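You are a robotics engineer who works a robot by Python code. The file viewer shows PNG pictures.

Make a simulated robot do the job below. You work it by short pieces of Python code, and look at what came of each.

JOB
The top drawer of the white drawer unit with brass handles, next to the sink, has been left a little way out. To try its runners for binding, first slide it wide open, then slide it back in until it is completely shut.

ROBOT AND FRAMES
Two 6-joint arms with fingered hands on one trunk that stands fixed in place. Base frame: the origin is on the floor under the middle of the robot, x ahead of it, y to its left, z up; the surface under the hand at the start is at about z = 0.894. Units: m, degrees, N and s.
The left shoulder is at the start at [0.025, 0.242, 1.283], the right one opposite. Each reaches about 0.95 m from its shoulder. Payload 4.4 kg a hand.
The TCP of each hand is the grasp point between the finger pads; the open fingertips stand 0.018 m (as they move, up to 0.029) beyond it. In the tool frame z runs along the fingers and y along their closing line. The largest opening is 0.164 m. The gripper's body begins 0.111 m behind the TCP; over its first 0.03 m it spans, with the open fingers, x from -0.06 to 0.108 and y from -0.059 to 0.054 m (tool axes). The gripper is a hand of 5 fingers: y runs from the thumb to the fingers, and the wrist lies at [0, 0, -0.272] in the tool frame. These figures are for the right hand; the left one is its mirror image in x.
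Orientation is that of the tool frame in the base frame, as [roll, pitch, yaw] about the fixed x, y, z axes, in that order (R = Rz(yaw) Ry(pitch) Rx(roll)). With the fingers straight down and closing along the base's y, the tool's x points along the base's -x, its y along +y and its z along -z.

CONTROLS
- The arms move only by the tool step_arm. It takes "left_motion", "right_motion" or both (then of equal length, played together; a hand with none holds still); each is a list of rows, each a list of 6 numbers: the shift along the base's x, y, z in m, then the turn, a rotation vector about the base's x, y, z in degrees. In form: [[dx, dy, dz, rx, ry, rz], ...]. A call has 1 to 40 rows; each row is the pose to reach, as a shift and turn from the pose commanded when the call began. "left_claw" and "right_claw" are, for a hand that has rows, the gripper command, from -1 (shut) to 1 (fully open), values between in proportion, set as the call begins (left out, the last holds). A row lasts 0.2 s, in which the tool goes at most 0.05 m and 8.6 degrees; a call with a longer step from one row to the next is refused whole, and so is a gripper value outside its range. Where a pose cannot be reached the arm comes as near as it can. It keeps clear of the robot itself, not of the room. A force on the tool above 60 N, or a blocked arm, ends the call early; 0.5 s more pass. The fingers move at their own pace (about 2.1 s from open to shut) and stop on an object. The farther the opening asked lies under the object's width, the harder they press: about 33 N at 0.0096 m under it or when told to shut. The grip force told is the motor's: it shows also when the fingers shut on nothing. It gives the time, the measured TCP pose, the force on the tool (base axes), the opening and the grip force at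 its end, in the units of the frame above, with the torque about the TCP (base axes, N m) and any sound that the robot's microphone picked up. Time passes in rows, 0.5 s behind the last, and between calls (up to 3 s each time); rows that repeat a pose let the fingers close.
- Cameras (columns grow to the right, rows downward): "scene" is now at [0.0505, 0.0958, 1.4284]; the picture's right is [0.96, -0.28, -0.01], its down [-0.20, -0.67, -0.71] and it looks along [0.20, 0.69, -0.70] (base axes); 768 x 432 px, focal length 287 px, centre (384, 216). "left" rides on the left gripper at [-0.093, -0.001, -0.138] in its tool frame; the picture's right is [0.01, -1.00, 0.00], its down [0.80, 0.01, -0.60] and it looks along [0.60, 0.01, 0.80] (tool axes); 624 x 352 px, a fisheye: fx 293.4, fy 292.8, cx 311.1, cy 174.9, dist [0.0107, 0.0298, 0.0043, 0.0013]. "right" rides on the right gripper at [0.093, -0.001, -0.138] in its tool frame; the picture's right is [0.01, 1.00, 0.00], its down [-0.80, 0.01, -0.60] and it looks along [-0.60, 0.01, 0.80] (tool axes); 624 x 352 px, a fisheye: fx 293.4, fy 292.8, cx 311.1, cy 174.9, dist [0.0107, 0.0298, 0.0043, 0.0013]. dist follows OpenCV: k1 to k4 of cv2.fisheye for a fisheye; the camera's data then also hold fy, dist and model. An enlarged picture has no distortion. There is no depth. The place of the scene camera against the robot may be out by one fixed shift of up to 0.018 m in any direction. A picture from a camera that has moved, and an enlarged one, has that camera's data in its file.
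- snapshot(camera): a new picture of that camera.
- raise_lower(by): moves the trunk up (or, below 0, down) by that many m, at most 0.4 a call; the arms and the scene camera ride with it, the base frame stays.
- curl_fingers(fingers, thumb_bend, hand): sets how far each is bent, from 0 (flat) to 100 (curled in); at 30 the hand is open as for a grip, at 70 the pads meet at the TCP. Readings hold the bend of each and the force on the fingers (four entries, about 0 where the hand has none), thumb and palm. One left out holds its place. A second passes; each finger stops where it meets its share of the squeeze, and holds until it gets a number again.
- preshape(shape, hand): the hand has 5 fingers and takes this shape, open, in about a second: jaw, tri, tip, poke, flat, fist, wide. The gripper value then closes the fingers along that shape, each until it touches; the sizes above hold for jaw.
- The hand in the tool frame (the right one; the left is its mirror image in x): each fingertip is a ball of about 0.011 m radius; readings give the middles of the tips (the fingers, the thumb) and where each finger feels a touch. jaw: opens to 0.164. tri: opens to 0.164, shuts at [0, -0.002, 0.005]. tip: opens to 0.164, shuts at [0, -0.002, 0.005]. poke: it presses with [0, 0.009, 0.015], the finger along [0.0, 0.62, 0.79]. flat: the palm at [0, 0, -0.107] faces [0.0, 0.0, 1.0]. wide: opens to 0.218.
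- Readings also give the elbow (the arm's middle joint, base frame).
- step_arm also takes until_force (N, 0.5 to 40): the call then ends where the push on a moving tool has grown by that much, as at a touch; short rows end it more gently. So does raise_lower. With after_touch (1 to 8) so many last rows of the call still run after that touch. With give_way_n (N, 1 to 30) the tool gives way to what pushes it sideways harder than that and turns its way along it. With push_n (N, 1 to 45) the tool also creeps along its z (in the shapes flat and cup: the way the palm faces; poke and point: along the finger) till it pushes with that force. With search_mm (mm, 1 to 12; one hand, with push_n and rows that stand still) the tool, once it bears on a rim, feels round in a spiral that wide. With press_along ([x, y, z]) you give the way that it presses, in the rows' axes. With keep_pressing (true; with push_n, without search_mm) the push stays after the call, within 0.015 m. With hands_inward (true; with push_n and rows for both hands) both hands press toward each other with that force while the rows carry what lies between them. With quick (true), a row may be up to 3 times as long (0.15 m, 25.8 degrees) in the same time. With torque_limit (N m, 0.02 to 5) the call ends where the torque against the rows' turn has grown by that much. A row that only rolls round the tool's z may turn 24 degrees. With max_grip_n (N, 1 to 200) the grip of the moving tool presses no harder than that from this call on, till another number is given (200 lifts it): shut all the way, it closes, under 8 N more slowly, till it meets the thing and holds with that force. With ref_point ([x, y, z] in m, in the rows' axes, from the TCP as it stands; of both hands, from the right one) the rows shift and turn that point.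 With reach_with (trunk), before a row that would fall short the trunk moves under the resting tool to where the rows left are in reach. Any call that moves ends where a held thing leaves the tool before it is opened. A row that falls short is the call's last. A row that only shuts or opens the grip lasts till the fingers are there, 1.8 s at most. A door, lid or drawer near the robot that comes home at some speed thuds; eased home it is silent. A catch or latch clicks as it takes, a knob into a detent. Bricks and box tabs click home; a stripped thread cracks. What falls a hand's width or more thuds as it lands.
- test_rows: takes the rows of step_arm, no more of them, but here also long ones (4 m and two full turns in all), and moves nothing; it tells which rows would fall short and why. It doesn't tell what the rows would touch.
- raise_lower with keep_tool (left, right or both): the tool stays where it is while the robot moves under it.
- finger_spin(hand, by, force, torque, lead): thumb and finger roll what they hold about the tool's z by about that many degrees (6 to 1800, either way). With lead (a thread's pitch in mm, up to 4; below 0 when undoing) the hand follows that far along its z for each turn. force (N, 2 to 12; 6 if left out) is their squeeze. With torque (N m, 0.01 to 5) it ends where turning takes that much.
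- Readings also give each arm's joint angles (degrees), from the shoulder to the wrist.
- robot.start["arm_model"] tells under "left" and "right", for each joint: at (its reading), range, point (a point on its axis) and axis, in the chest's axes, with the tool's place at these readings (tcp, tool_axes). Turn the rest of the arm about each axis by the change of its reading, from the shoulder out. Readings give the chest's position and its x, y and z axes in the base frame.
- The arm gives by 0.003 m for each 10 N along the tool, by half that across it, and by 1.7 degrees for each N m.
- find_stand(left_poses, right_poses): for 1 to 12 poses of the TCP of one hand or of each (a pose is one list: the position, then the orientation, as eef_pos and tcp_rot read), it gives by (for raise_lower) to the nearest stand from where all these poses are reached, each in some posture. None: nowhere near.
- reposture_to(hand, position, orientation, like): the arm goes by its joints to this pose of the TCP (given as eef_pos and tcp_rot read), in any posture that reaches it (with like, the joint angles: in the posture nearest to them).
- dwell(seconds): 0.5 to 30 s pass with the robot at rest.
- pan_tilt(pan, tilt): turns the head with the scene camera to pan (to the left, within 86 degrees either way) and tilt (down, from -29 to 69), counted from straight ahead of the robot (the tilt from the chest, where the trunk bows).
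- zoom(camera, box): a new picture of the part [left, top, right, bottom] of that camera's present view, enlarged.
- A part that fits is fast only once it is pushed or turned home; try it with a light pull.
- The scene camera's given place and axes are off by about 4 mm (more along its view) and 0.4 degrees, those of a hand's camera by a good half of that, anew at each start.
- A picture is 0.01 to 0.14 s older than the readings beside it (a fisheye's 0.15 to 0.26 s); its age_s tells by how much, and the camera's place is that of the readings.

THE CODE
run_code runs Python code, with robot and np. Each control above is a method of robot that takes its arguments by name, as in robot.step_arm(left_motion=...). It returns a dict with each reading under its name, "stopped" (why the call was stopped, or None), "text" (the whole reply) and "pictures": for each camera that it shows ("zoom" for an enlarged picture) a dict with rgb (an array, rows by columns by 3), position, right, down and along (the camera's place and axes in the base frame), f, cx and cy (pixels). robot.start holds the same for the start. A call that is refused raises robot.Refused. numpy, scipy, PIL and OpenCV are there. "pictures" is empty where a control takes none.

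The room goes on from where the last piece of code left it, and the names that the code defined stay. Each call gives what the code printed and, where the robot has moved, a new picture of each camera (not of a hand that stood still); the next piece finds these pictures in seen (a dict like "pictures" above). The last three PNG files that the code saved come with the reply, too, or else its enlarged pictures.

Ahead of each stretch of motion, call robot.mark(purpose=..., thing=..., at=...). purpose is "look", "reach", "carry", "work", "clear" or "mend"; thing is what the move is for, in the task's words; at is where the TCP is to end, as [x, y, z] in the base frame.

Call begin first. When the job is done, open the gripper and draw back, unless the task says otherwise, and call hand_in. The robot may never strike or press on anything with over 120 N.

Request:
begin()

```text
The code runs in /workdir/runs/start0.
clock: 0.0
left_eef_pos: [0.3938, 0.5749, 1.0135]
left_tcp_rot: [-179.8, -0.1, -180.0]
left_wrist_force: [0.6, -0.3, 0.3]
left_torque: [-0.02, 0.02, 0.03]
left_width: 0.1638
left_grip_force: 0.0
left_shape: jaw
left_bend: [30.0, 30.0]
left_finger forces: [0.0, 0.1, 0.1, 0.1, 0.1, 0.0]
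left_fingertips: [[-0.0429, 0.0938, 0.0058], [-0.0137, 0.0927, 0.0059], [0.0139, 0.0934, 0.0061], [0.044, 0.0935, 0.0062], [0.0006, -0.0968, 0.0029]]
left_joint angles: [2.8, 89.1, 0.0, 98.8, 89.4, -92.0, 99.6]
left_elbow: [0.0594, 0.5927, 1.2803]
right_eef_pos: [0.6617, -0.242, 0.9605]
right_tcp_rot: [-179.9, -0.1, -180.0]
right_wrist_force: [0.0, 0.1, -0.8]
right_torque: [0.05, -0.01, -0.01]
right_width: 0.164
right_grip_force: 0.0
right_shape: jaw
right_bend: [30.0, 30.0]
right_finger forces: [0.0, 0.0, 0.0, 0.0, 0.0, 0.0]
right_fingertips: [[0.0427, 0.0931, 0.0065], [0.0134, 0.0935, 0.0071], [-0.0132, 0.0925, 0.0074], [-0.0433, 0.0932, 0.0065], [0.0, -0.0955, 0.0042]]
right_joint angles: [56.2, 16.2, 0.0, 61.5, 18.4, -115.2, -80.8]
right_elbow: [0.3492, -0.2839, 1.1226]
trunk travel left (down, up): [-0.535, 0.207]
chest position: [0.0119, 0.004, 1.281]
chest axes: [[0.9998, 0.0, -0.0186], [0.0, 1.0, -0.0028], [0.0186, 0.0028, 0.9998]]
head pan, tilt: [73.5, 44.1]
at 0 s; pictures: scene, right, left
```

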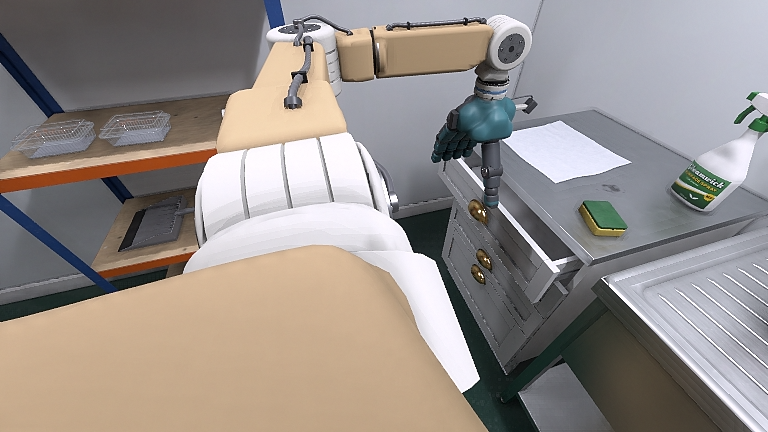

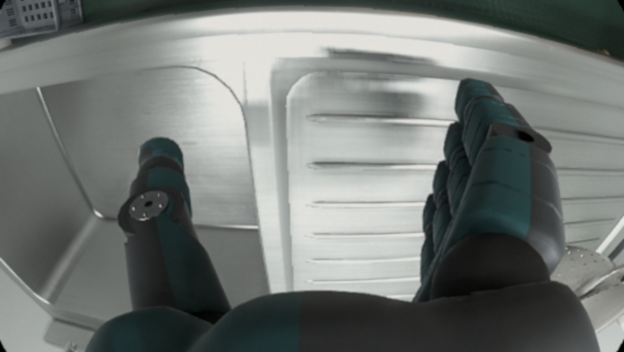

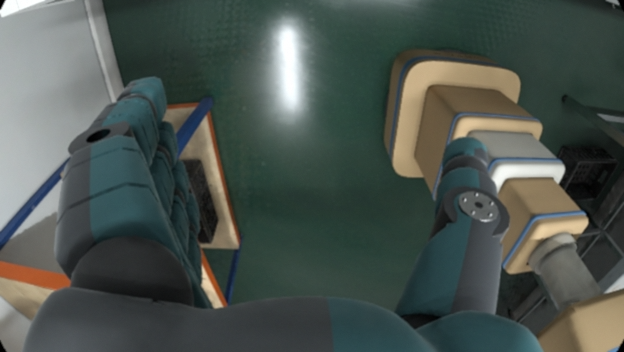

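```python
import json
print({k:(v if k not in('pictures',) else None) for k,v in robot.start.items()})
for k,p in robot.start['pictures'].items():
    print(k,{a:b for a,b in p.items() if a!='rgb'})
z=robot.zoom(camera='scene',box=[420,130,620,330])
print({a:b for a,b in z['pictures']['zoom'].items() if a!='rgb'})
z2=robot.zoom(camera='scene',box=[450,175,520,245])
```

```text
{'stopped': None, 'text': 'clock: 0.0\nleft_eef_pos: [0.3938, 0.5749, 1.0135]\nleft_tcp_rot: [-179.8, -0.1, -180.0]\nleft_wrist_force: [0.6, -0.3, 0.3]\nleft_torque: [-0.02, 0.02, 0.03]\nleft_width: 0.1638\nleft_grip_force: 0.0\nleft_shape: jaw\nleft_bend: [30.0, 30.0]\nleft_finger forces: [0.0, 0.1, 0.1, 0.1, 0.1, 0.0]\nleft_fingertips: [[-0.0429, 0.0938, 0.0058], [-0.0137, 0.0927, 0.0059], [0.0139, 0.0934, 0.0061], [0.044, 0.0935, 0.0062], [0.0006, -0.0968, 0.0029]]\nleft_joint angles: [2.8, 89.1, 0.0, 98.8, 89.4, -92.0, 99.6]\nleft_elbow: [0.0594, 0.5927, 1.2803]\nright_eef_pos: [0.6617, -0.242, 0.9605]\nright_tcp_rot: [-179.9, -0.1, -180.0]\nright_wrist_force: [0.0, 0.1, -0.8]\nright_torque: [0.05, -0.01, -0.01]\nright_width: 0.164\nright_grip_force: 0.0\nright_shape: jaw\nright_bend: [30.0, 30.0]\nright_finger forces: [0.0, 0.0, 0.0, 0.0, 0.0, 0.0]\nright_fingertips: [[0.0427, 0.0931, 0.0065], [0.0134, 0.0935, 0.0071], [-0.0132, 0.0925, 0.0074], [-0.0433, 0.0932, 0.0065], [0.0, -0.0955, 0.0042]]\nright_joint angles: [56.2, 16.2, 0.0, 61.5, 18.4, -115.2, -80.8]\nright_elbow: [0.3492, -0.2839, 1.1226]\ntrunk travel left (down, up): [-0.535, 0.207]\nchest position: [0.0119, 0.004, 1.281]\nchest axes: [[0.9998, 0.0, -0.0186], [0.0, 1.0, -0.0028], [0.0186, 0.0028, 0.9998]]\nhead pan, tilt: [73.5, 44.1]', 'clock': 0.0, 'left_eef_pos': [0.3938, 0.5749, 1.0135], 'left_tcp_rot': [-179.8, -0.1, -180.0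], 'left_wrist_force': [0.6, -0.3, 0.3], 'left_torque': [-0.02, 0.02, 0.03], 'left_width': 0.1638, 'left_grip_force': 0.0, 'left_shape': 'jaw', 'left_bend': [30.0, 30.0], 'left_finger forces': [0.0, 0.1, 0.1, 0.1, 0.1, 0.0], 'left_fingertips': [[-0.0429, 0.0938, 0.0058], [-0.0137, 0.0927, 0.0059], [0.0139, 0.0934, 0.0061], [0.044, 0.0935, 0.0062], [0.0006, -0.0968, 0.0029]], 'left_joint angles': [2.8, 89.1, 0.0, 98.8, 89.4, -92.0, 99.6], 'left_elbow': [0.0594, 0.5927, 1.2803], 'right_eef_pos': [0.6617, -0.242, 0.9605], 'right_tcp_rot': [-179.9, -0.1, -180.0], 'right_wrist_force': [0.0, 0.1, -0.8], 'right_torque': [0.05, -0.01, -0.01], 'right_width': 0.164, 'right_grip_force': 0.0, 'right_shape': 'jaw', 'right_bend': [30.0, 30.0], 'right_finger forces': [0.0, 0.0, 0.0, 0.0, 0.0, 0.0], 'right_fingertips': [[0.0427, 0.0931, 0.0065], [0.0134, 0.0935, 0.0071], [-0.0132, 0.0925, 0.0074], [-0.0433, 0.0932, 0.0065], [0.0, -0.0955, 0.0042]], 'right_joint angles': [56.2, 16.2, 0.0, 61.5, 18.4, -115.2, -80.8], 'right_elbow': [0.3492, -0.2839, 1.1226], 'trunk travel left (down, up)': [-0.535, 0.207], 'chest position': [0.0119, 0.004, 1.281], 'chest axes': [[0.9998, 0.0, -0.0186], [0.0, 1.0, -0.0028], [0.0186, 0.0028, 0.9998]], 'head pan, tilt': [73.5, 44.1], 'pictures': None, 'arm_model': {'left': {'at': [2.82, 89.12, 0.0, 98.79, 89.39, -91.95, 99.61], 'range': [[-66.0, 170.0], [-23.0, 147.0], [0.0, 0.0], [2.0, 144.0], [-164.0, 164.0], [-115.0, 115.0], [-172.0, 172.0]], 'point': [[0.012, 0.1668, 0.0015], [0.0131, 0.2388, 0.0018], [0.0147, 0.3448, 0.0005], [0.0493, 0.5919, -0.0008], [0.1573, 0.6048, 0.0047], [0.3758, 0.5677, 0.0168], [0.3769, 0.5679, -0.0382]], 'axis': [[0.0019, -0.9545, -0.2982], [0.9985, -0.0147, 0.0532], [0.0, 0.0, 0.0], [0.053, -0.0129, -0.9985], [-0.9844, 0.1672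, -0.0544], [-0.1671, -0.9859, -0.0068], [-0.0212, -0.0033, 0.9998]], 'slides': [False, False, False, False, False, False, False], 'tcp': [0.3815, 0.5686, -0.2551], 'tool_axes': [[-0.9998, 0.0003, -0.0212], [0.0003, 1.0, 0.0033], [0.0212, 0.0033, -0.9998]]}, 'right': {'at': [56.2, 16.15, 0.0, 61.49, 18.45, -115.21, -80.78], 'range': [[-66.0, 170.0], [-23.0, 147.0], [0.0, 0.0], [2.0, 144.0], [-164.0, 164.0], [-115.0, 115.0], [-172.0, 172.0]], 'point': [[0.0121, -0.174, 0.0006], [0.0297, -0.2432, 0.0095], [0.1182, -0.2587, -0.0469], [0.3417, -0.2872, -0.154], [0.4483, -0.2796, -0.1334], [0.6442, -0.2476, -0.0341], [0.6455, -0.2474, -0.0891]], 'axis': [[-0.0018, -0.9562, 0.2928], [-0.5513, -0.2434, -0.798], [0.0, 0.0, 0.0], [0.0133, -0.959, 0.2833], [0.8826, 0.1444, 0.4473], [0.1613, -0.9869, 0.0003], [0.0235, 0.0036, -0.9997]], 'slides': [False, False, False, False, False, False, False], 'tcp': [0.6506, -0.2466, -0.306], 'tool_axes': [[-0.9997, -0.001, -0.0235], [-0.0011, 1.0, 0.0036], [0.0235, 0.0036, -0.9997]]}}}
scene {'position': array([0.0505, 0.0958, 1.4284]), 'right': array([ 0.959 , -0.2835, -0.0051]), 'down': array([-0.2019, -0.67  , -0.7144]), 'along': array([ 0.1991,  0.6861, -0.6997]), 'f': 286.8, 'cx': 384.0, 'cy': 216.0, 'age_s': 0.097}
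right {'position': array([ 0.5691, -0.244 ,  1.0985]), 'right': array([-0.0137,  0.9999, -0.0021]), 'down': array([0.8009, 0.0123, 0.5986]), 'along': array([ 0.5986,  0.0065, -0.801 ]), 'f': 293.4, 'cx': 311.1, 'cy': 174.9, 'fy': 292.8, 'dist': array([0.0107, 0.0298, 0.0043, 0.0013]), 'model': 'fisheye', 'age_s': 0.238}
left {'position': array([0.488 , 0.5741, 1.1503]), 'right': array([-0.0137, -0.9999,  0.0024]), 'down': array([-0.7981,  0.0124,  0.6025]), 'along': array([-0.6025,  0.0063, -0.7981]), 'f': 293.4, 'cx': 311.1, 'cy': 174.9, 'fy': 292.8, 'dist': array([0.0107, 0.0298, 0.0043, 0.0013]), 'model': 'fisheye', 'age_s': 0.213}
{'position': array([0.0505, 0.0958, 1.4284]), 'right': array([ 0.959 , -0.2835, -0.0051]), 'down': array([-0.2019, -0.67  , -0.7144]), 'along': array([ 0.1991,  0.6861, -0.6997]), 'f': 619.5, 'cx': 90.2, 'cy': 185.8, 'age_s': 0.097}
at 0 s; pictures: 002_zoom.png, 003_zoom.png
```

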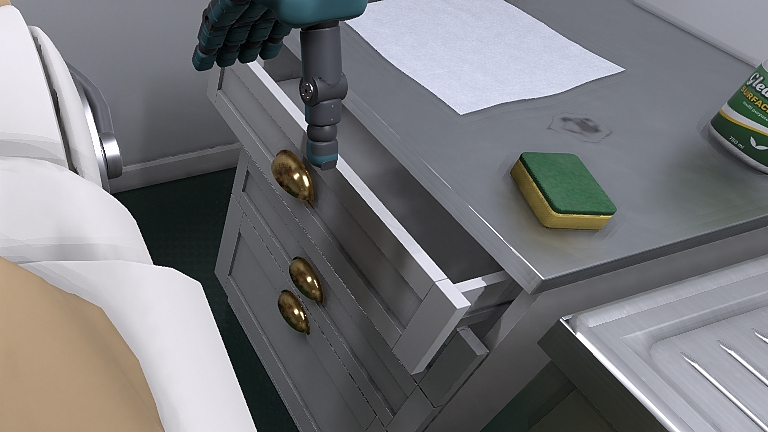

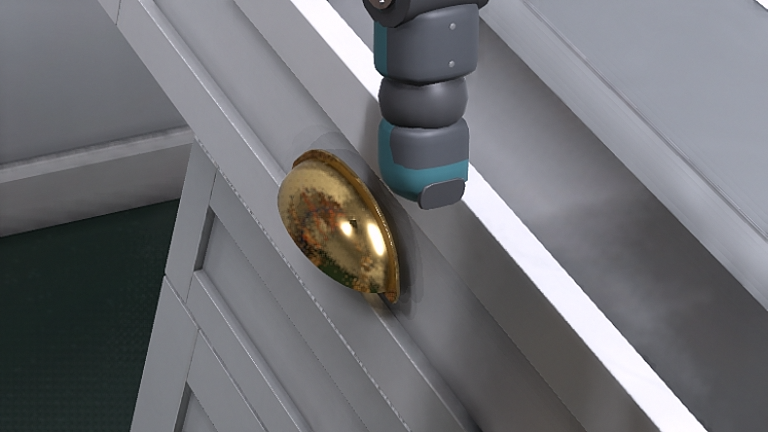

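```python
from PIL import Image
S=robot.start['pictures']['scene']
Z={}
def zm(name,box,cam='scene'):
    r=robot.zoom(camera=cam,box=box)
    p=r['pictures']['zoom']; Z[name]=p
    print(name,p['f'],p['cx'],p['cy'],p['rgb'].shape)
    return p
zm('near',[510,230,638,326])
zm('far',[425,125,525,200])
zm('low',[425,220,625,400])
```

```text
near 1290.6 -471.0 -63.0 (432, 768, 3)
far 1652.0 -140.2 524.2 (432, 768, 3)
low 688.3 45.6 -9.6 (432, 768, 3)
at 0 s; pictures: 004_zoom.png, 005_zoom.png, 006_zoom.png
```

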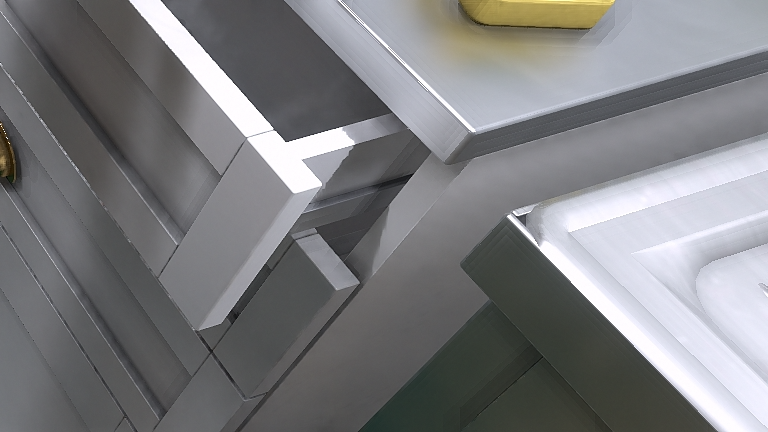

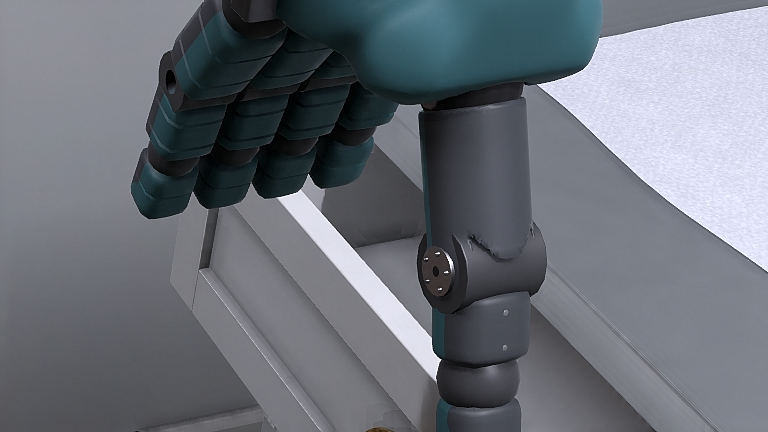

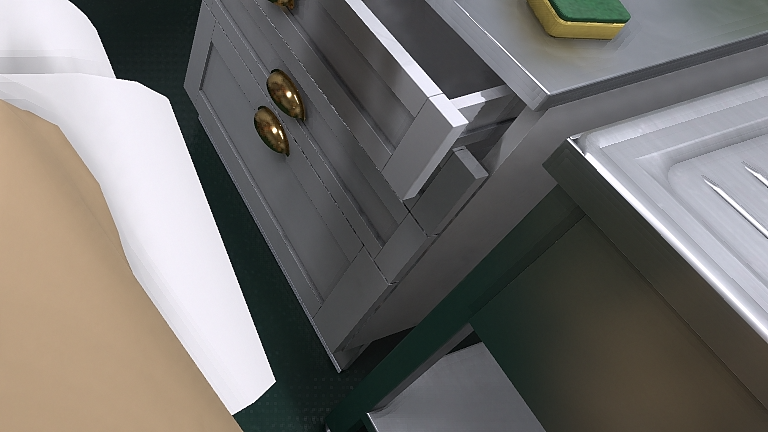

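```python
def ray(p,u,v):
    if p.get('model')=='fisheye':
        import cv2
        K=np.array([[p['f'],0,p['cx']],[0,p['fy'],p['cy']],[0,0,1.]])
        xy=cv2.fisheye.undistortPoints(np.array([[[u,v]]],float),K,np.array(p['dist'],float))[0,0]
        x,y=xy
    else:
        x=(u-p['cx'])/p['f'];y=(v-p['cy'])/p['f']
    d=x*np.array(p['right'])+y*np.array(p['down'])+np.array(p['along'])
    return np.array(p['position']),d/np.linalg.norm(d)
def atz(p,u,v,z):
    o,d=ray(p,u,v);return o+d*(z-o[2])/d[2]
def atax(p,u,v,ax,val):
    o,d=ray(p,u,v);return o+d*(val-o[ax])/d[ax]
def proj(p,X):
    d=np.array(X)-p['position'];x=d@p['right'];y=d@p['down'];z=d@p['along']
    if p.get('model')=='fisheye':
        r=np.hypot(x,y);th=np.arctan2(r,z);k=p['dist']
        td=th*(1+k[0]*th**2+k[1]*th**4+k[2]*th**6+k[3]*th**8)
        return np.array([p['cx']+p['f']*td*x/r,p['cy']+p['fy']*td*y/r])
    return np.array([p['cx']+p['f']*x/z,p['cy']+p['f']*y/z])
np.set_printoptions(precision=4,suppress=True)
print('foot',atz(Z['low'],339,372,0))
print('foot far',atz(Z['low'],199,118,0))
for z in (0.80,0.85,0.894,0.92):
    print(z,'top corner',atz(Z['near'],474,131,z),'edge',atz(Z['near'],340,0,z),'side',atz(Z['near'],767,48,z))
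    print('   sink corner',atz(Z['near'],510,213,z),atz(Z['near'],745,431,z))
    print('   drawer front top corner',atz(Z['near'],293,193,z),atz(Z['near'],322,185,z),atz(Z['near'],130,0,z))
print(proj(S,[0.3938-0.0006,0.5749-0.0968,1.0135-0.003]))
print(proj(Z['far'],[0.3938+0.0429,0.5749+0.0938,1.0135-0.006]),proj(Z['far'],[0.3938-0.044,0.5749+0.0935,1.0135-0.006]))
```

```text
foot [0.6957 0.3479 0.    ]
foot far [0.694  0.9507 0.    ]
0.8 top corner [0.7255 0.3886 0.8   ] edge [0.725  0.5006 0.8   ] side [0.9542 0.3883 0.8   ]
   sink corner [0.6998 0.336  0.8   ] [0.7094 0.2002 0.8   ]
   drawer front top corner [0.5913 0.3826 0.8   ] [0.6112 0.3824 0.8   ] [0.5927 0.5404 0.8   ]
0.85 top corner [0.6718 0.3653 0.85  ] edge [0.6713 0.4684 0.85  ] side [0.8823 0.365  0.85  ]
   sink corner [0.6482 0.3169 0.85  ] [0.657  0.1919 0.85  ]
   drawer front top corner [0.5483 0.3598 0.85  ] [0.5666 0.3596 0.85  ] [0.5495 0.505  0.85  ]
0.894 top corner [0.6245 0.3448 0.894 ] edge [0.6241 0.44   0.894 ] side [0.819  0.3445 0.894 ]
   sink corner [0.6027 0.3001 0.894 ] [0.6108 0.1846 0.894 ]
   drawer front top corner [0.5104 0.3397 0.894 ] [0.5273 0.3395 0.894 ] [0.5116 0.4739 0.894 ]
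0.92 top corner [0.5966 0.3327 0.92  ] edge [0.5962 0.4233 0.92  ] side [0.7816 0.3324 0.92  ]
   sink corner [0.5758 0.2901 0.92  ] [0.5836 0.1803 0.92  ]
   drawer front top corner [0.4881 0.3278 0.92  ] [0.5041 0.3277 0.92  ] [0.4891 0.4555 0.92  ]
[486.393  203.6684]
[313.8147 176.008 ] [140.3321 207.0949]
at 0 s; pictures: none, as the robot has not moved
```

```python
zm('foot',[470,320,570,390])
zm('ends',[500,255,600,330])
zm('h2',[450,235,520,295])
```

```text
foot 1770.0 -455.3 -641.8 (432, 768, 3)
ends 1652.0 -572.2 -224.6 (432, 768, 3)
h2 2065.0 -343.2 -136.8 (432, 768, 3)
at 0 s; pictures: 007_zoom.png, 008_zoom.png, 009_zoom.png
```

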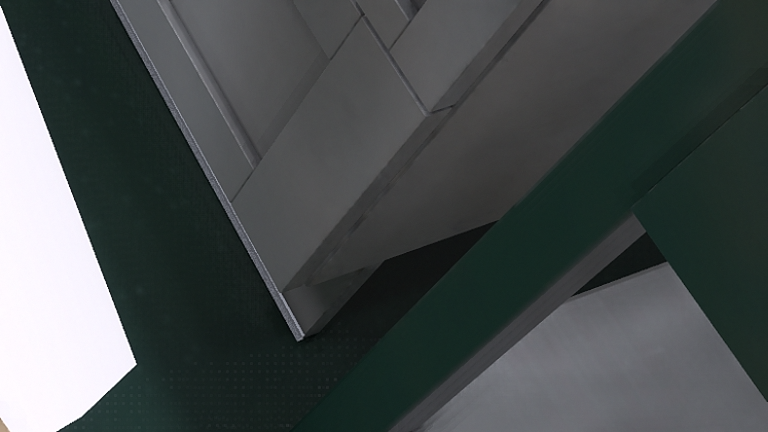

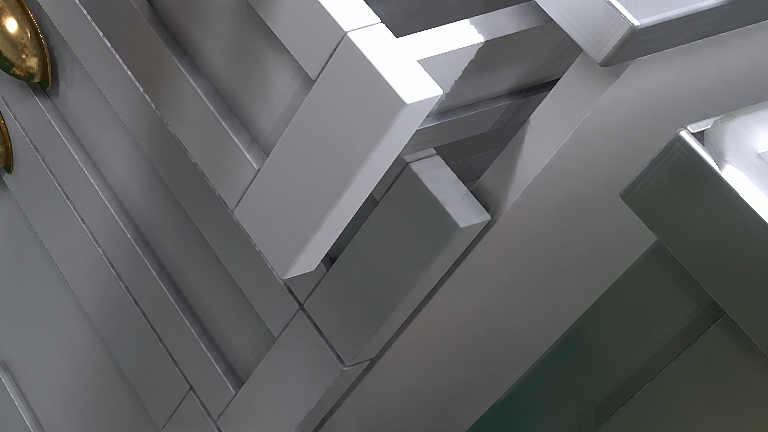

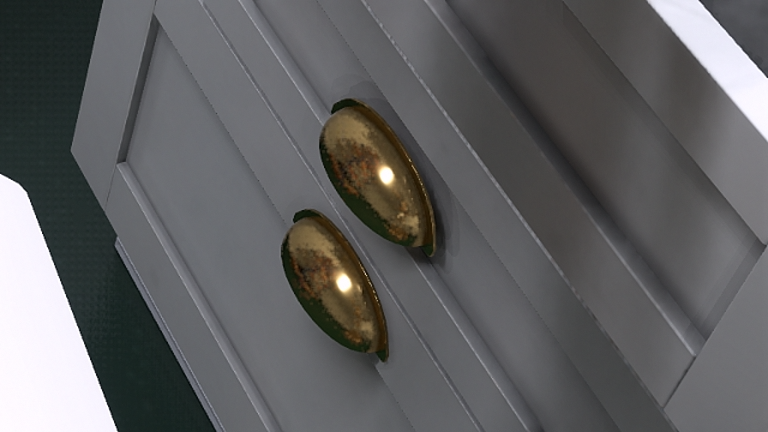

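```python
print('foot',atz(Z['foot'],300,341,0),atz(Z['foot'],319,331,0))
for y in (0.348,0.358):
    print('--',y)
    for n,(k,u,v) in dict(botfront_low=('foot',281,292),bot_top=('foot',427,114),d2_top_front=('ends',463,227),d2_top_back=('ends',491,218),d2_bot=('ends',343,365),d1_top_front=('ends',407,103),d1_top_back=('ends',443,94),d1_bot_front=('ends',283,279),d1_bot_back=('ends',316,270),wt_top=('ends',637,25),wt_bot=('ends',603,66)).items():
        print(n,atax(Z[k],u,v,1,y))
```

```text
foot [0.6957 0.3469 0.    ] [0.713  0.3488 0.    ]
-- 0.348
botfront_low [0.6279 0.348  0.1612]
bot_top [0.6266 0.348  0.4464]
d2_top_front [0.628 0.348 0.732]
d2_top_back [0.6435 0.348  0.7325]
d2_bot [0.6232 0.348  0.5955]
d1_top_front [0.5268 0.348  0.8755]
d1_top_back [0.5445 0.348  0.8744]
d1_bot_front [0.5277 0.348  0.7359]
d1_bot_back [0.5459 0.348  0.7346]
wt_top [0.6323 0.348  0.8861]
wt_bot [0.6324 0.348  0.858 ]
-- 0.358
botfront_low [0.6508 0.358  0.111 ]
bot_top [0.6494 0.358  0.4074]
d2_top_front [0.6509 0.358  0.7044]
d2_top_back [0.6671 0.358  0.7049]
d2_bot [0.6459 0.358  0.5625]
d1_top_front [0.5457 0.358  0.8536]
d1_top_back [0.564  0.358  0.8524]
d1_bot_front [0.5466 0.358  0.7084]
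d1_bot_back [0.5655 0.358  0.7071]
wt_top [0.6554 0.358  0.8646]
wt_bot [0.6555 0.358  0.8354]
at 0 s; pictures: none, as the robot has not moved
```

```python
from scipy.spatial.transform import Rotation as Rot
zm('h1',[450,175,520,245])
xf=0.533
print('far bottom corner',atax(Z['far'],171,280,0,xf),'rail',atax(Z['far'],199,268,0,xf))
print('rail lower edge near',atax(Z['ends'],315,80,0,xf),atax(Z['ends'],348,32,0,xf),atax(Z['ends'],407,103,0,xf))
print('handle ends',atax(Z['h1'],297,160,0,xf+0.006),atax(Z['h1'],397,302,0,xf+0.006),'top',atax(Z['h1'],372,195,0,xf+0.006))
print('top edge',atax(Z['h1'],236,0,0,xf),atax(Z['h1'],670,431,0,xf))
for z in (0.7,0.8,0.9,1.0):
    print('shelf',z,atz(S,0,180,z),atz(S,217,149,z))
L=robot.start['pictures']['left']
print('left cam floor: base corner',atz(L,393,55,0.15),atz(L,395,175,0.15),'shelf post',atz(L,212,100,0),atz(L,240,243,0))
def Rt(t,yaw=0):
    t=np.radians(t)
    y=np.array([np.cos(t),0,np.sin(t)]);z=np.array([np.sin(t),0,-np.cos(t)]);x=np.cross(y,z)
    return Rot.from_euler('z',yaw,degrees=True)*Rot.from_matrix(np.c_[x,y,z])
P0=np.array(robot.start['left_eef_pos']);R0=Rot.from_euler('xyz',robot.start['left_tcp_rot'],degrees=True)
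def row(P,R,P0,R0): return list(np.array(P)-P0)+list((R*R0.inv()).as_rotvec(degrees=True))
for t in (20,30,40):
    rows=[row(P,Rt(tt),P0,R0) for P,tt in [([0.53,0.62,0.95],t),([0.54,0.62,0.84],t),([0.35,0.62,0.84],t),([0.15,0.62,0.84],t),([0.35,0.62,0.84],60),([0.63,0.62,0.84],60)]]
    print(t,robot.test_rows(left_motion=rows)['text'])
```

```text
h1 1770.0 -239.3 253.0 (432, 768, 3)
far bottom corner [0.533  0.9578 0.7274] rail [0.533  0.9221 0.7623]
rail lower edge near [0.533  0.3883 0.8338] [0.533  0.3873 0.8692] [0.533  0.3513 0.8684]
handle ends [0.539  0.7162 0.7803] [0.539  0.6091 0.7738] top [0.539  0.6509 0.8115]
top edge [0.533  0.7972 0.8331] [0.533  0.4357 0.8721]
shelf 0.7 [-1.229   1.4842  0.7   ] [-0.3786  1.4811  0.7   ]
shelf 0.8 [-1.0533  1.2936  0.8   ] [-0.3197  1.291   0.8   ]
shelf 0.9 [-0.8777  1.103   0.9   ] [-0.2608  1.1008  0.9   ]
shelf 1.0 [-0.702   0.9124  1.    ] [-0.2019  0.9106  1.    ]
left cam floor: base corner [0.2513 0.2904 0.15  ] [-0.2734  0.2135  0.15  ] shelf post [0.0327 1.0059 0.    ] [-0.9059  1.0331  0.    ]
20 left hand would fall short: row 4, 5 (row 4: the arm can't take that pose from this posture; short by 0.149 m and 0.0 degrees; another posture of the arm reaches the last pose; with reach_with the robot looks for a place from which the rows are in reach)
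left fingertips at the last pose, as now bent (base frame): [[0.679, 0.575, 0.92], [0.679, 0.604, 0.92], [0.679, 0.632, 0.92], [0.679, 0.661, 0.92], [0.582, 0.618, 0.756]]
30 left hand would fall short: row 4, 5 (row 4: the arm can't take that pose from this posture; short by 0.152 m and 0.0 degrees; another posture of the arm reaches the last pose; with reach_with the robot looks for a place from which the rows are in reach)
left fingertips at the last pose, as now bent (base frame): [[0.679, 0.575, 0.92], [0.679, 0.604, 0.92], [0.679, 0.632, 0.92], [0.679, 0.661, 0.92], [0.582, 0.618, 0.756]]
40 left hand would fall short: row 4, 5 (row 4: joint 1 at its end (1 is at the shoulder); short by 0.121 m and 0.0 degrees; another posture of the arm reaches the last pose; with reach_with the robot looks for a place from which the rows are in reach)
left fingertips at the last pose, as now bent (base frame): [[0.679, 0.575, 0.92], [0.679, 0.604, 0.92], [0.679, 0.632, 0.92], [0.679, 0.661, 0.92], [0.582, 0.618, 0.756]]
at 0 s; pictures: scene, 010_zoom.png
```

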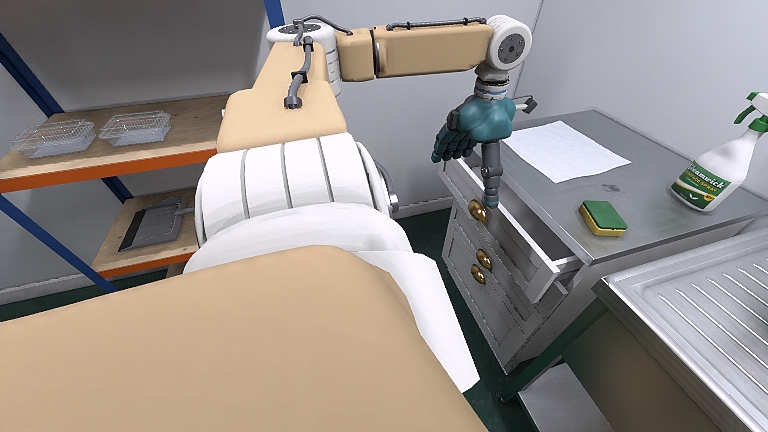

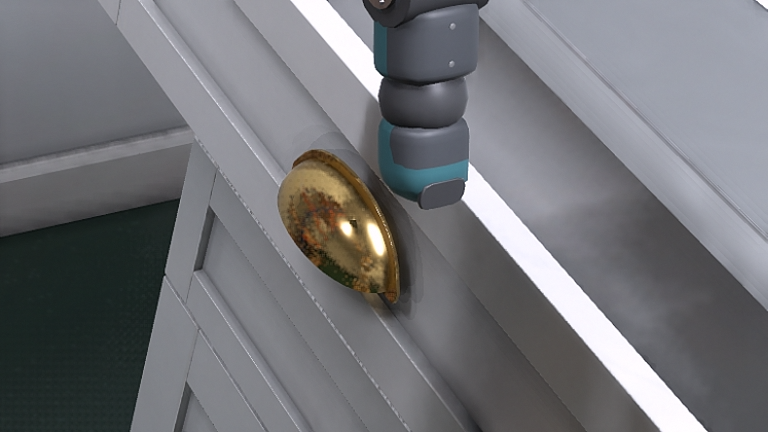

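```python
print('worktop back corner',atz(S,594,107,0.894))
AM=robot.start['arm_model']['left']
CP=np.array(robot.start['chest position']);CA=np.array(robot.start['chest axes']).T
def fk(q,CP=CP,CA=CA):
    T=np.eye(4);pts=[]
    for i in range(7):
        a=np.array(AM['axis'][i]);p=np.array(AM['point'][i])
        pts.append((T@np.r_[p,1])[:3])
        if np.linalg.norm(a)<.5: continue
        R=Rot.from_rotvec(a/np.linalg.norm(a)*np.radians(q[i]-AM['at'][i])).as_matrix()
        M=np.eye(4);M[:3,:3]=R;M[:3,3]=p-R@p
        T=T@M
    P=(T@np.r_[AM['tcp'],1])[:3];R=T[:3,:3]@np.array(AM['tool_axes']).T
    return CP+CA@P,Rot.from_matrix(CA@R),[CP+CA@p for p in pts]
from scipy.optimize import least_squares
idx=[0,1,3,4,5,6]
def ik(P,R,q0,dz=0):
    def f(x):
        q=np.zeros(7);q[idx]=x
        p,r,_=fk(q,CP+[0,0,dz])
        return np.r_[(p-P)*10,(r*R.inv()).as_rotvec()]
    s=least_squares(f,np.array(q0)[idx])
    q=np.zeros(7);q[idx]=s.x
    return q,np.linalg.norm(s.fun)
q0=np.array(AM['at'])
print(fk(q0)[0],fk(q0)[1].as_euler('xyz',degrees=True))
np.set_printoptions(precision=3,suppress=True,linewidth=150)
for t in (0,10,20,30,45,60):
    q=q0.copy()
    for s in np.linspace(0,1,6):
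        q,e=ik(P0+(np.array([0.45,0.655,0.86])-P0)*s,Rot.from_rotvec((Rt(t)*R0.inv()).as_rotvec()*s)*R0,q)
    qs=q.copy()
    print('tilt',t)
    for xs in ([0.54,0.63],[0.4,0.35,0.3,0.25,0.2,0.15]):
        q=qs.copy()
        for x in xs:
            q,e=ik(np.array([x,0.655,0.845]),Rt(t),q)
            print('  ',x,q.round(0),round(e,3),'elbow',fk(q)[2][3])
```

```text
worktop back corner [1.2606 1.0029 0.894 ]
[0.3886 0.5719 1.0173] [179.9715   0.149  179.9827]
tilt 0
   0.54 [ 44.  49.   0.  31.  39. -88. -29.] 0.0 elbow [0.266 0.479 1.154]
   0.63 [ 58.  45.   0.  10.  30. -68. -32.] 0.211 elbow [0.322 0.437 1.2  ]
   0.4 [  7.  64.   0.  74.  64. -89. -12.] 0.0 elbow [0.087 0.56  1.134]
   0.35 [ -5.  72.   0.  83.  72. -83.  -8.] 0.0 elbow [0.035 0.579 1.168]
   0.3 [-18.  80.   0.  89.  82. -72.  -6.] 0.0 elbow [-0.004  0.592  1.223]
   0.25 [-35.  93.   0.  95.  93. -55.  -6.] 0.0 elbow [-0.014  0.595  1.302]
   0.2 [-58. 111.   0.  96. 117. -36. -17.] 0.059 elbow [0.042 0.581 1.381]
   0.15 [-62. 111.   0.  93. 126. -39. -27.] 0.181 elbow [0.04  0.582 1.38 ]
tilt 10
   0.54 [ 29.  54.   0.  51.  51. -83. -22.] 0.0 elbow [0.198 0.511 1.121]
   0.63 [ 56.  46.   0.  10.  38. -67. -36.] 0.083 elbow [0.314 0.448 1.198]
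   0.4 [ -4.  70.   0.  82.  73. -73.  -9.] 0.0 elbow [0.038 0.577 1.162]
   0.35 [-17.  79.   0.  89.  81. -63.  -7.] 0.0 elbow [-0.002  0.59   1.214]
   0.3 [-33.  90.   0.  94.  92. -48.  -7.] 0.0 elbow [-0.018  0.595  1.288]
   0.25 [-58. 111.   0.  96. 125. -24. -24.] 0.04 elbow [0.042 0.582 1.381]
   0.2 [-63. 111.   0.  92. 142. -30. -42.] 0.18 elbow [0.039 0.582 1.38 ]
   0.15 [-73. 111.   0.  86. 170. -35. -72.] 0.277 elbow [0.034 0.582 1.378]
tilt 20
   0.54 [ 18.  57.   0.  62.  60. -72. -18.] 0.0 elbow [0.143 0.533 1.112]
   0.63 [ 44.  49.   0.  29.  49. -68. -33.] 0.0 elbow [0.267 0.476 1.151]
   0.4 [-15.  76.   0.  87.  80. -55.  -9.] 0.0 elbow [0.    0.586 1.194]
   0.35 [-29.  85.   0.  93.  89. -42.  -8.] 0.0 elbow [-0.024  0.594  1.257]
   0.3 [-49. 100.   0.  97. 109. -22. -16.] 0.0 elbow [-0.006  0.591  1.342]
   0.25 [-66. 111.   0.  94. 176. -18. -76.] 0.122 elbow [0.038 0.582 1.379]
   0.2 [ -78.  111.    0.   90.  211.  -29. -113.] 0.215 elbow [0.032 0.583 1.378]
   0.15 [ -90.  111.    0.   91.  235.  -38. -139.] 0.239 elbow [0.025 0.583 1.377]
tilt 30
   0.54 [  9.  60.   0.  70.  68. -59. -17.] 0.0 elbow [0.096 0.546 1.111]
   0.63 [ 30.  51.   0.  46.  59. -61. -28.] 0.0 elbow [0.207 0.501 1.113]
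   0.4 [-24.  79.   0.  90.  86. -37. -11.] 0.0 elbow [-0.027  0.588  1.216]
   0.35 [-39.  88.   0.  95.  98. -23. -14.] 0.0 elbow [-0.039  0.593  1.28 ]
   0.3 [-58. 101.   0.  98. 163.  -7. -70.] 0.0 elbow [-0.009  0.589  1.351]
   0.25 [ -76.  111.    0.   97.  247.  -23. -149.] 0.078 elbow [0.032 0.583 1.378]
   0.2 [ -86.  111.    0.   97.  254.  -35. -157.] 0.118 elbow [0.027 0.583 1.377]
   0.15 [ -94.  111.    0.   98.  258.  -42. -163.] 0.114 elbow [0.023 0.583 1.377]
tilt 45
   0.54 [ -2.  61.   0.  75.  78. -37. -23.] 0.0 elbow [0.045 0.551 1.107]
   0.63 [ 18.  52.   0.  56.  72. -44. -31.] 0.0 elbow [0.145 0.516 1.087]
   0.4 [-32.  76.   0.  91. 103. -16. -30.] 0.0 elbow [-0.06   0.581  1.211]
   0.35 [-44.  82.   0.  95. 146.  -8. -69.] 0.0 elbow [-0.075  0.585  1.258]
   0.3 [ -55.   87.    0.   97.  221.  -11. -140.] 0.0 elbow [-0.078  0.585  1.298]
   0.25 [ -66.   90.    0.   98.  240.  -20. -158.] 0.0 elbow [-0.077  0.583  1.327]
   0.2 [ -74.   90.    0.   99.  243.  -28. -163.] 0.0 elbow [-0.085  0.579  1.343]
   0.15 [ -79.   88.    0.   98.  240.  -33. -163.] 0.0 elbow [-0.105  0.572  1.348]
tilt 60
   0.54 [ -7.  57.   0.  73. 106. -21. -52.] 0.0 elbow [0.017 0.54  1.087]
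   0.63 [ 11.  50.   0.  56.  97. -28. -54.] 0.0 elbow [0.112 0.512 1.066]
   0.4 [ -33.   67.    0.   87.  173.  -12. -108.] 0.0 elbow [-0.088  0.561  1.167]
   0.35 [ -42.   70.    0.   90.  201.  -16. -134.] 0.0 elbow [-0.113  0.562  1.199]
   0.3 [ -50.   71.    0.   91.  214.  -22. -147.] 0.0 elbow [-0.132  0.561  1.226]
   0.25 [ -57.   72.    0.   92.  219.  -29. -152.] 0.0 elbow [-0.15   0.556  1.247]
   0.2 [ -63.   71.    0.   91.  220.  -35. -154.] 0.0 elbow [-0.168  0.547  1.261]
   0.15 [ -67.   68.    0.   89.  217.  -40. -154.] 0.0 elbow [-0.187  0.536  1.269]
at 0 s; pictures: none, as the robot has not moved
```

```python
lo=np.array([r[0] for r in AM['range']]);hi=np.array([r[1] for r in AM['range']])
def margin(q): return min((q-lo)[idx].min(),(hi-q)[idx].min())
for dz in (0,0.1,0.15,0.2):
  for y in (0.655,0.58):
    for t in (-15,0,10,20,30):
        q=q0.copy()
        for s in np.linspace(0,1,4):
            q,e=ik(P0+(np.array([0.42,y,0.86])-P0)*s,Rot.from_rotvec((Rt(t)*R0.inv()).as_rotvec()*s)*R0,q,dz*s)
        qs=q.copy();ok=[]
        for xs in (np.arange(0.42,0.66,0.03),np.arange(0.39,0.05,-0.03)):
            q=qs.copy()
            for x in xs:
                q,e=ik(np.array([x,y,0.845]),Rt(t),q,dz)
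                if e>2e-3 or margin(q)<4 or abs(q[5])<15: break
                ok.append(x)
        print(dz,y,t,(round(min(ok),2),round(max(ok),2)) if ok else None)
```

```text
0 0.655 -15 (np.float64(0.15), np.float64(0.48))
0 0.655 0 (np.float64(0.24), np.float64(0.54))
0 0.655 10 (np.float64(0.27), np.float64(0.6))
0 0.655 20 (np.float64(0.3), np.float64(0.63))
0 0.655 30 (np.float64(0.33), np.float64(0.66))
0 0.58 -15 None
0 0.58 0 (np.float64(0.24), np.float64(0.6))
0 0.58 10 (np.float64(0.3), np.float64(0.63))
0 0.58 20 (np.float64(0.33), np.float64(0.66))
0 0.58 30 (np.float64(0.36), np.float64(0.66))
0.1 0.655 -15 (np.float64(0.06), np.float64(0.42))
0.1 0.655 0 (np.float64(0.06), np.float64(0.51))
0.1 0.655 10 (np.float64(0.09), np.float64(0.54))
0.1 0.655 20 (np.float64(0.12), np.float64(0.57))
0.1 0.655 30 (np.float64(0.21), np.float64(0.6))
0.1 0.58 -15 (np.float64(0.06), np.float64(0.48))
0.1 0.58 0 (np.float64(0.09), np.float64(0.54))
0.1 0.58 10 (np.float64(0.12), np.float64(0.6))
0.1 0.58 20 (np.float64(0.15), np.float64(0.63))
0.1 0.58 30 (np.float64(0.21), np.float64(0.66))
0.15 0.655 -15 None
0.15 0.655 0 (np.float64(0.06), np.float64(0.45))
0.15 0.655 10 (np.float64(0.06), np.float64(0.51))
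0.15 0.655 20 (np.float64(0.06), np.float64(0.54))
0.15 0.655 30 (np.float64(0.06), np.float64(0.57))
0.15 0.58 -15 (np.float64(0.06), np.float64(0.45))
0.15 0.58 0 (np.float64(0.06), np.float64(0.51))
0.15 0.58 10 (np.float64(0.06), np.float64(0.57))
0.15 0.58 20 (np.float64(0.06), np.float64(0.6))
0.15 0.58 30 (np.float64(0.15), np.float64(0.63))
0.2 0.655 -15 None
0.2 0.655 0 (np.float64(0.06), np.float64(0.42))
0.2 0.655 10 (np.float64(0.06), np.float64(0.45))
0.2 0.655 20 (np.float64(0.06), np.float64(0.51))
0.2 0.655 30 (np.float64(0.06), np.float64(0.51))
0.2 0.58 -15 (np.float64(0.06), np.float64(0.42))
0.2 0.58 0 (np.float64(0.06), np.float64(0.48))
0.2 0.58 10 (np.float64(0.06), np.float64(0.54))
0.2 0.58 20 (np.float64(0.06), np.float64(0.57))
0.2 0.58 30 (np.float64(0.06), np.float64(0.6))
at 0 s; pictures: none, as the robot has not moved
```

```python
robot.mark(purpose='reach',thing='top drawer of the white drawer unit',at=[0.394,0.575,1.013])
r=robot.raise_lower(by=0.11,keep_tool='left')
print(r['text'])
S2=robot.snapshot(camera='scene')['pictures']['scene']
print({a:b for a,b in S2.items() if a!='rgb'})
def boxat(p,X,w=100,h=60):
    u,v=proj(p,X);return [int(u-w/2),int(v-h/2),int(u+w/2),int(v+h/2)]
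zm('ends2',boxat(S2,[0.58,0.35,0.81],110,76))
zm('h1b',boxat(S2,[0.53,0.66,0.81],110,70))
```

```text
clock: 2.3
left_eef_pos: [0.393, 0.5731, 1.012]
left_tcp_rot: [-179.7, -0.3, 180.0]
left_wrist_force: [-0.7, -0.1, -0.5]
left_torque: [0.02, -0.01, -0.04]
left_width: 0.1638
left_grip_force: 0.2
left_shape: jaw
left_bend: [30.0, 30.0]
left_finger forces: [0.0, 0.1, 0.1, 0.1, 0.1, 0.0]
left_fingertips: [[-0.0429, 0.0938, 0.0058], [-0.0137, 0.0927, 0.0059], [0.0139, 0.0934, 0.0061], [0.044, 0.0935, 0.0062], [0.0006, -0.0968, 0.0029]]
left_joint angles: [1.9, 71.1, 0.0, 95.7, 71.5, -93.6, 96.0]
left_elbow: [0.0575, 0.5786, 1.2809]
right_eef_pos: [0.6619, -0.2415, 1.0703]
right_tcp_rot: [-179.8, -0.1, -180.0]
right_wrist_force: [-0.2, 0.1, 0.6]
right_torque: [-0.01, -0.01, -0.01]
right_width: 0.164
right_grip_force: 0.2
right_shape: jaw
right_bend: [30.0, 30.0]
right_finger forces: [0.0, 0.0, 0.1, 0.1, 0.2, 0.0]
right_fingertips: [[0.0427, 0.0931, 0.0065], [0.0134, 0.0935, 0.0071], [-0.0132, 0.0925, 0.0074], [-0.0433, 0.0932, 0.0065], [0.0, -0.0955, 0.0042]]
right_joint angles: [56.2, 16.0, 0.0, 60.4, 18.2, -114.9, -81.1]
right_elbow: [0.3511, -0.2838, 1.2344]
trunk travel left (down, up): [-0.645, 0.097]
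chest position: [0.0087, 0.0032, 1.3917]
chest axes: [[1.0, 0.0, -0.0082], [0.0, 1.0, -0.0027], [0.0082, 0.0027, 1.0]]
head pan, tilt: [73.5, 44.1]
{'position': array([0.047, 0.096, 1.537]), 'right': array([ 0.959, -0.283, -0.005]), 'down': array([-0.202, -0.67 , -0.715]), 'along': array([ 0.199,  0.686, -0.7  ]), 'f': 286.8, 'cx': 384.0, 'cy': 216.0, 'age_s': 0.091}
ends2 1630.2 -525.5 -278.5 (432, 768, 3)
h1b 1770.0 -159.1 141.9 (432, 768, 3)
at 2 s; pictures: scene, right, 017_zoom.png, 018_zoom.png
```

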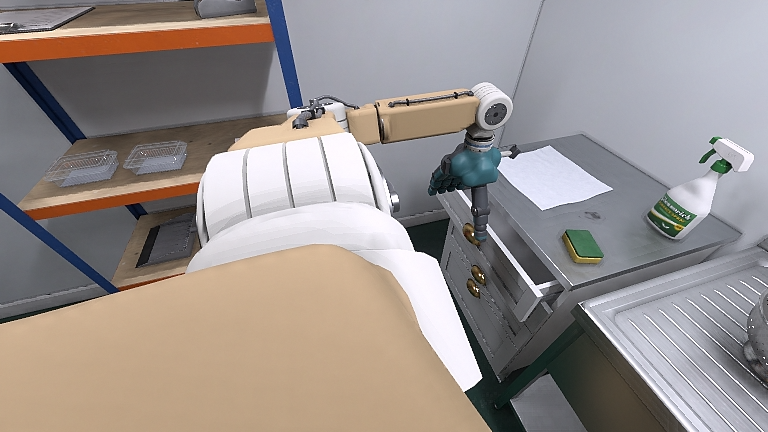

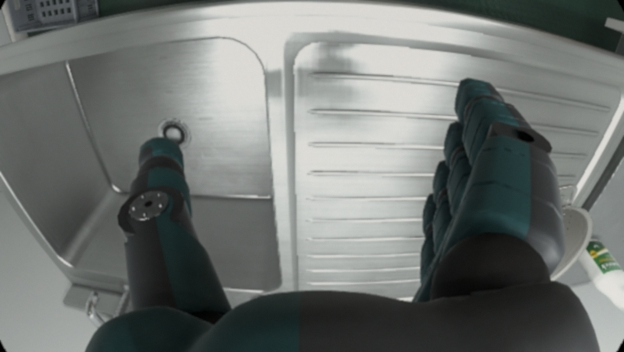

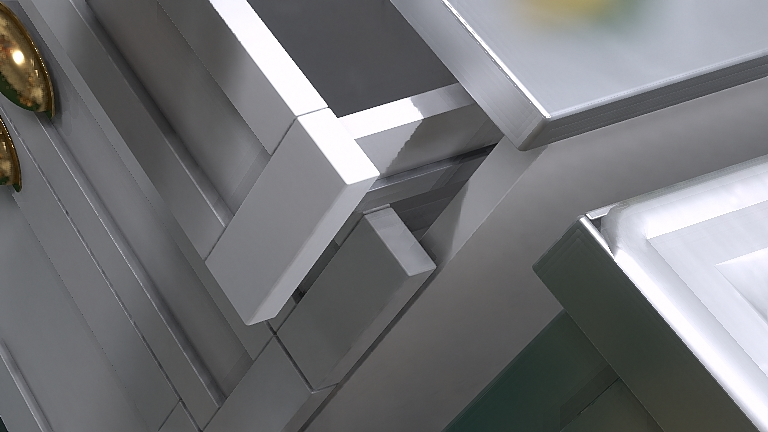

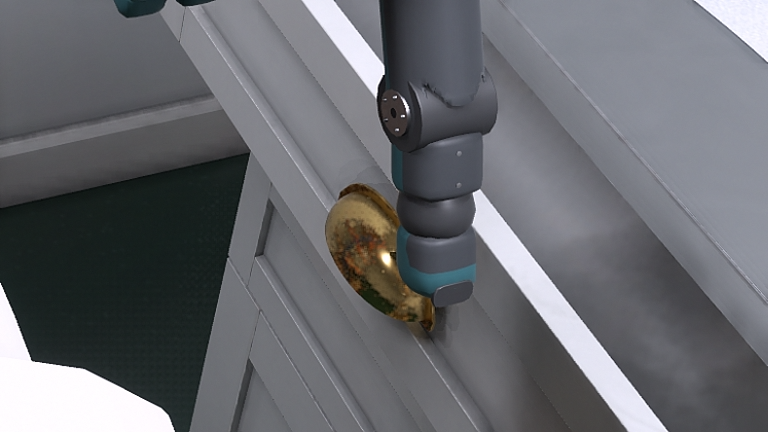

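```python
def tri(*obs):
    A=np.zeros((3,3));b=np.zeros(3);rs=[]
    for p,u,v in obs:
        o,d=ray(p,u,v);M=np.eye(3)-np.outer(d,d);A+=M;b+=M@o;rs.append((M,o))
    X=np.linalg.solve(A,b)
    return X,round(max(np.linalg.norm(M@(X-o)) for M,o in rs),4)
np.set_printoptions(precision=4,suppress=True,linewidth=150)
E1,E2=Z['ends'],Z['ends2']
for n,a,b in [('d1 top front',(407,103),(348,184)),('d1 top back',(443,94),(380,175)),('d1 joint',(348,32),(297,117)),('d1 joint back',(382,23),(330,108)),('d1 bot',(283,279),(248,325)),('d2 top front',(463,227),(409,276)),('d2 top back',(491,218),(436,268)),('wt top',(637,25),(549,118)),('wt bot',(603,66),(522,150)),('sink',(680,131),(583,217))]:
    print(n,*tri((E1,*a),(E2,*b)))
Pl=np.array(r['left_eef_pos']);Rl=Rot.from_euler('xyz',r['left_tcp_rot'],degrees=True)
tips=Pl+Rl.apply(r['left_fingertips'])
print('thumb pred',proj(Z['h1b'],tips[4]), proj(Z['h1'],P0+R0.apply(robot.start['left_fingertips'][4])))
print('finger pred',[proj(Z['far'],P0+R0.apply(t)) for t in robot.start['left_fingertips'][:4]])
# shelf
print('shelf edge',tri((S,0,180),(S2,22,211)))
```

```text
d1 top front [0.5256 0.3472 0.877 ] 0.0002
d1 top back [0.5432 0.3473 0.8759] 0.0001
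d1 joint [0.5219 0.3808 0.882 ] 0.0001
d1 joint back [0.5437 0.3834 0.876 ] 0.0003
d1 bot [0.5272 0.3476 0.7366] 0.0001
d2 top front [0.6187 0.3442 0.7431] 0.0002
d2 top back [0.6369 0.3451 0.7403] 0.0001
wt top [0.6072 0.3369 0.9096] 0.0002
wt bot [0.6084 0.3375 0.8816] 0.0001
sink [0.5925 0.2963 0.902 ] 0.0003
thumb pred [412.8042 275.1295] [392.9317 175.9856]
finger pred [array([313.7331, 176.412 ]), array([257.3019, 187.9377]), array([201.4005, 197.1838]), array([140.2156, 207.9689])]
shelf edge (array([-0.8308,  1.0337,  0.9351]), np.float64(0.0128))
at 2 s; pictures: none, as the robot has not moved
```

```python
def pose(r): return np.array(r['left_eef_pos']),Rot.from_euler('xyz',r['left_tcp_rot'],degrees=True)
def ease(n,a=0.25):
    # trapezoid speed profile
    t=np.linspace(0,1,2001);v=np.minimum(1,np.minimum(t,1-t)/a);s=np.cumsum(v);s=(s-s[0])/(s[-1]-s[0])
    return np.interp(np.arange(1,n+1)/n,t,s)
def line(Pa,Ra,Pb,Rb,n,a=0.25):
    rv=(Rb*Ra.inv()).as_rotvec(degrees=True)
    return [[float(x) for x in np.r_[(np.array(Pb)-Pa)*s,rv*s]] for s in ease(n,a)]
def show(r):
    print('stopped:',r['stopped'])
    for k in ('clock','left_eef_pos','left_tcp_rot','left_wrist_force','left_torque','left_width','left_grip_force','left_finger forces','left_fingertips','left_joint angles','left_elbow','chest position'): print(' ',k,r.get(k))
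    print('\n'.join(l for l in r['text'].split('\n') if not l.startswith(('left_','right_','clock','chest','trunk','head'))))
Pc,Rc=pose(r)
TILT=22
Ph=np.array([0.515,0.59,0.95])
rows=line(Pc,Rc,Ph,Rt(TILT),16)
chk=[rows[7],rows[-1]]+[row(P,Rt(t),Pc,Rc) for P,t in [([0.525,0.59,0.845],TILT),([0.35,0.59,0.845],TILT),([0.15,0.59,0.845],TILT),([0.45,0.59,0.845],TILT),([0.68,0.60,0.92],50)]]
t=robot.test_rows(left_motion=chk)['text'];print(t)
if 'would fall short' not in t or 'row 1' not in t and 'row 2' not in t:
    robot.mark(purpose='reach',thing="top drawer's front",at=[0.525,0.59,0.845])
    r=robot.step_arm(left_motion=rows,left_claw=-0.15)
    show(r);Pc,Rc=Ph,Rt(TILT)
```

```text
every row is in reach
left fingertips at the last pose, as now bent (base frame): [[0.742, 0.557, 0.991], [0.742, 0.586, 0.991], [0.742, 0.614, 0.991], [0.742, 0.643, 0.991], [0.618, 0.6, 0.847]]
stopped: None
  clock 6.0
  left_eef_pos [0.5141, 0.5913, 0.9509]
  left_tcp_rot [157.8, 0.4, 89.8]
  left_wrist_force [0.4, -0.2, 0.0]
  left_torque [-0.03, -0.02, -0.01]
  left_width 0.069
  left_grip_force 0.1
  left_finger forces [0.0, 0.0, 0.0, 0.0, 0.0, 0.0]
  left_fingertips [[-0.043, 0.0467, 0.0058], [-0.0141, 0.0453, 0.0063], [0.0141, 0.0456, 0.0059], [0.0427, 0.0462, 0.0054], [-0.0001, -0.0492, 0.0035]]
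  left_joint angles [5.8, 58.7, 0.0, 83.6, 60.3, -69.7, -4.3]
  left_elbow [0.0784, 0.5424, 1.2118]
  chest position [0.0091, 0.0032, 1.3918]
left joints allow a turn about the tool's z of: [160.0, -170.0]
at 6 s; pictures: scene, left
```

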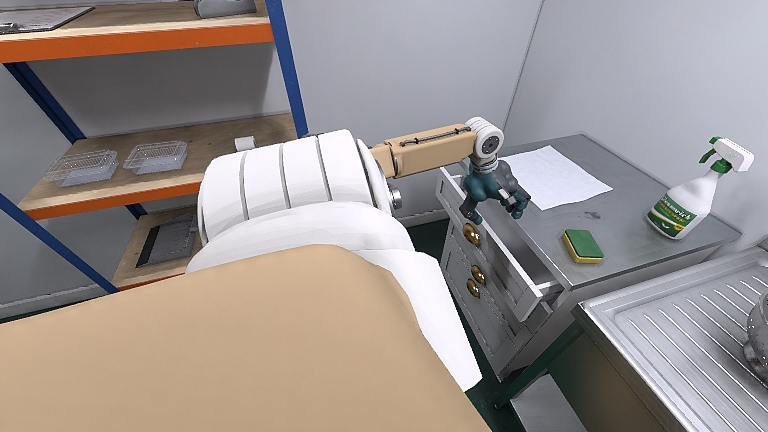

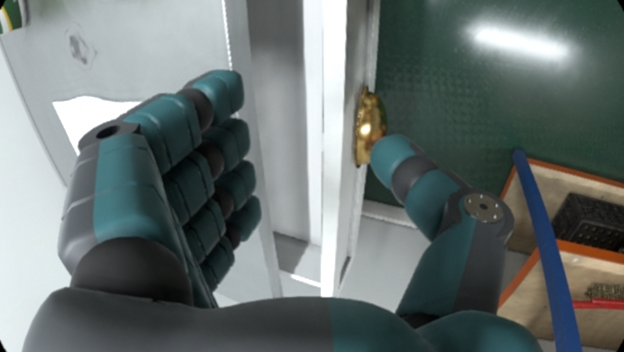

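```python
L1=seen['left'];S3=seen['scene']
print({a:b for a,b in L1.items() if a!='rgb'})
Image.fromarray(L1['rgb']).resize((1872,1056),Image.LANCZOS).save('l1.png')
zm('hand',[450,160,550,235])
Image.fromarray(Z['hand']['rgb']).save('hand.png')
zm('lz',[200,0,420,200],'left')
Image.fromarray(Z['lz']['rgb']).save('lz.png')
```

```text
{'position': array([0.4615, 0.4998, 1.0806]), 'right': array([-0.9261,  0.0163, -0.377 ]), 'down': array([-0.2111,  0.8057,  0.5534]), 'along': array([ 0.3128,  0.5922, -0.7427]), 'f': 293.4, 'cx': 311.1, 'cy': 174.9, 'fy': 292.8, 'dist': array([0.0107, 0.0298, 0.0043, 0.0013]), 'model': 'fisheye', 'age_s': 0.225}
hand 1652.0 -284.2 322.6 (432, 768, 3)
lz 701.9 315.3 528.8 (624, 624, 3)
at 6 s; pictures: l1.png, hand.png, lz.png
```

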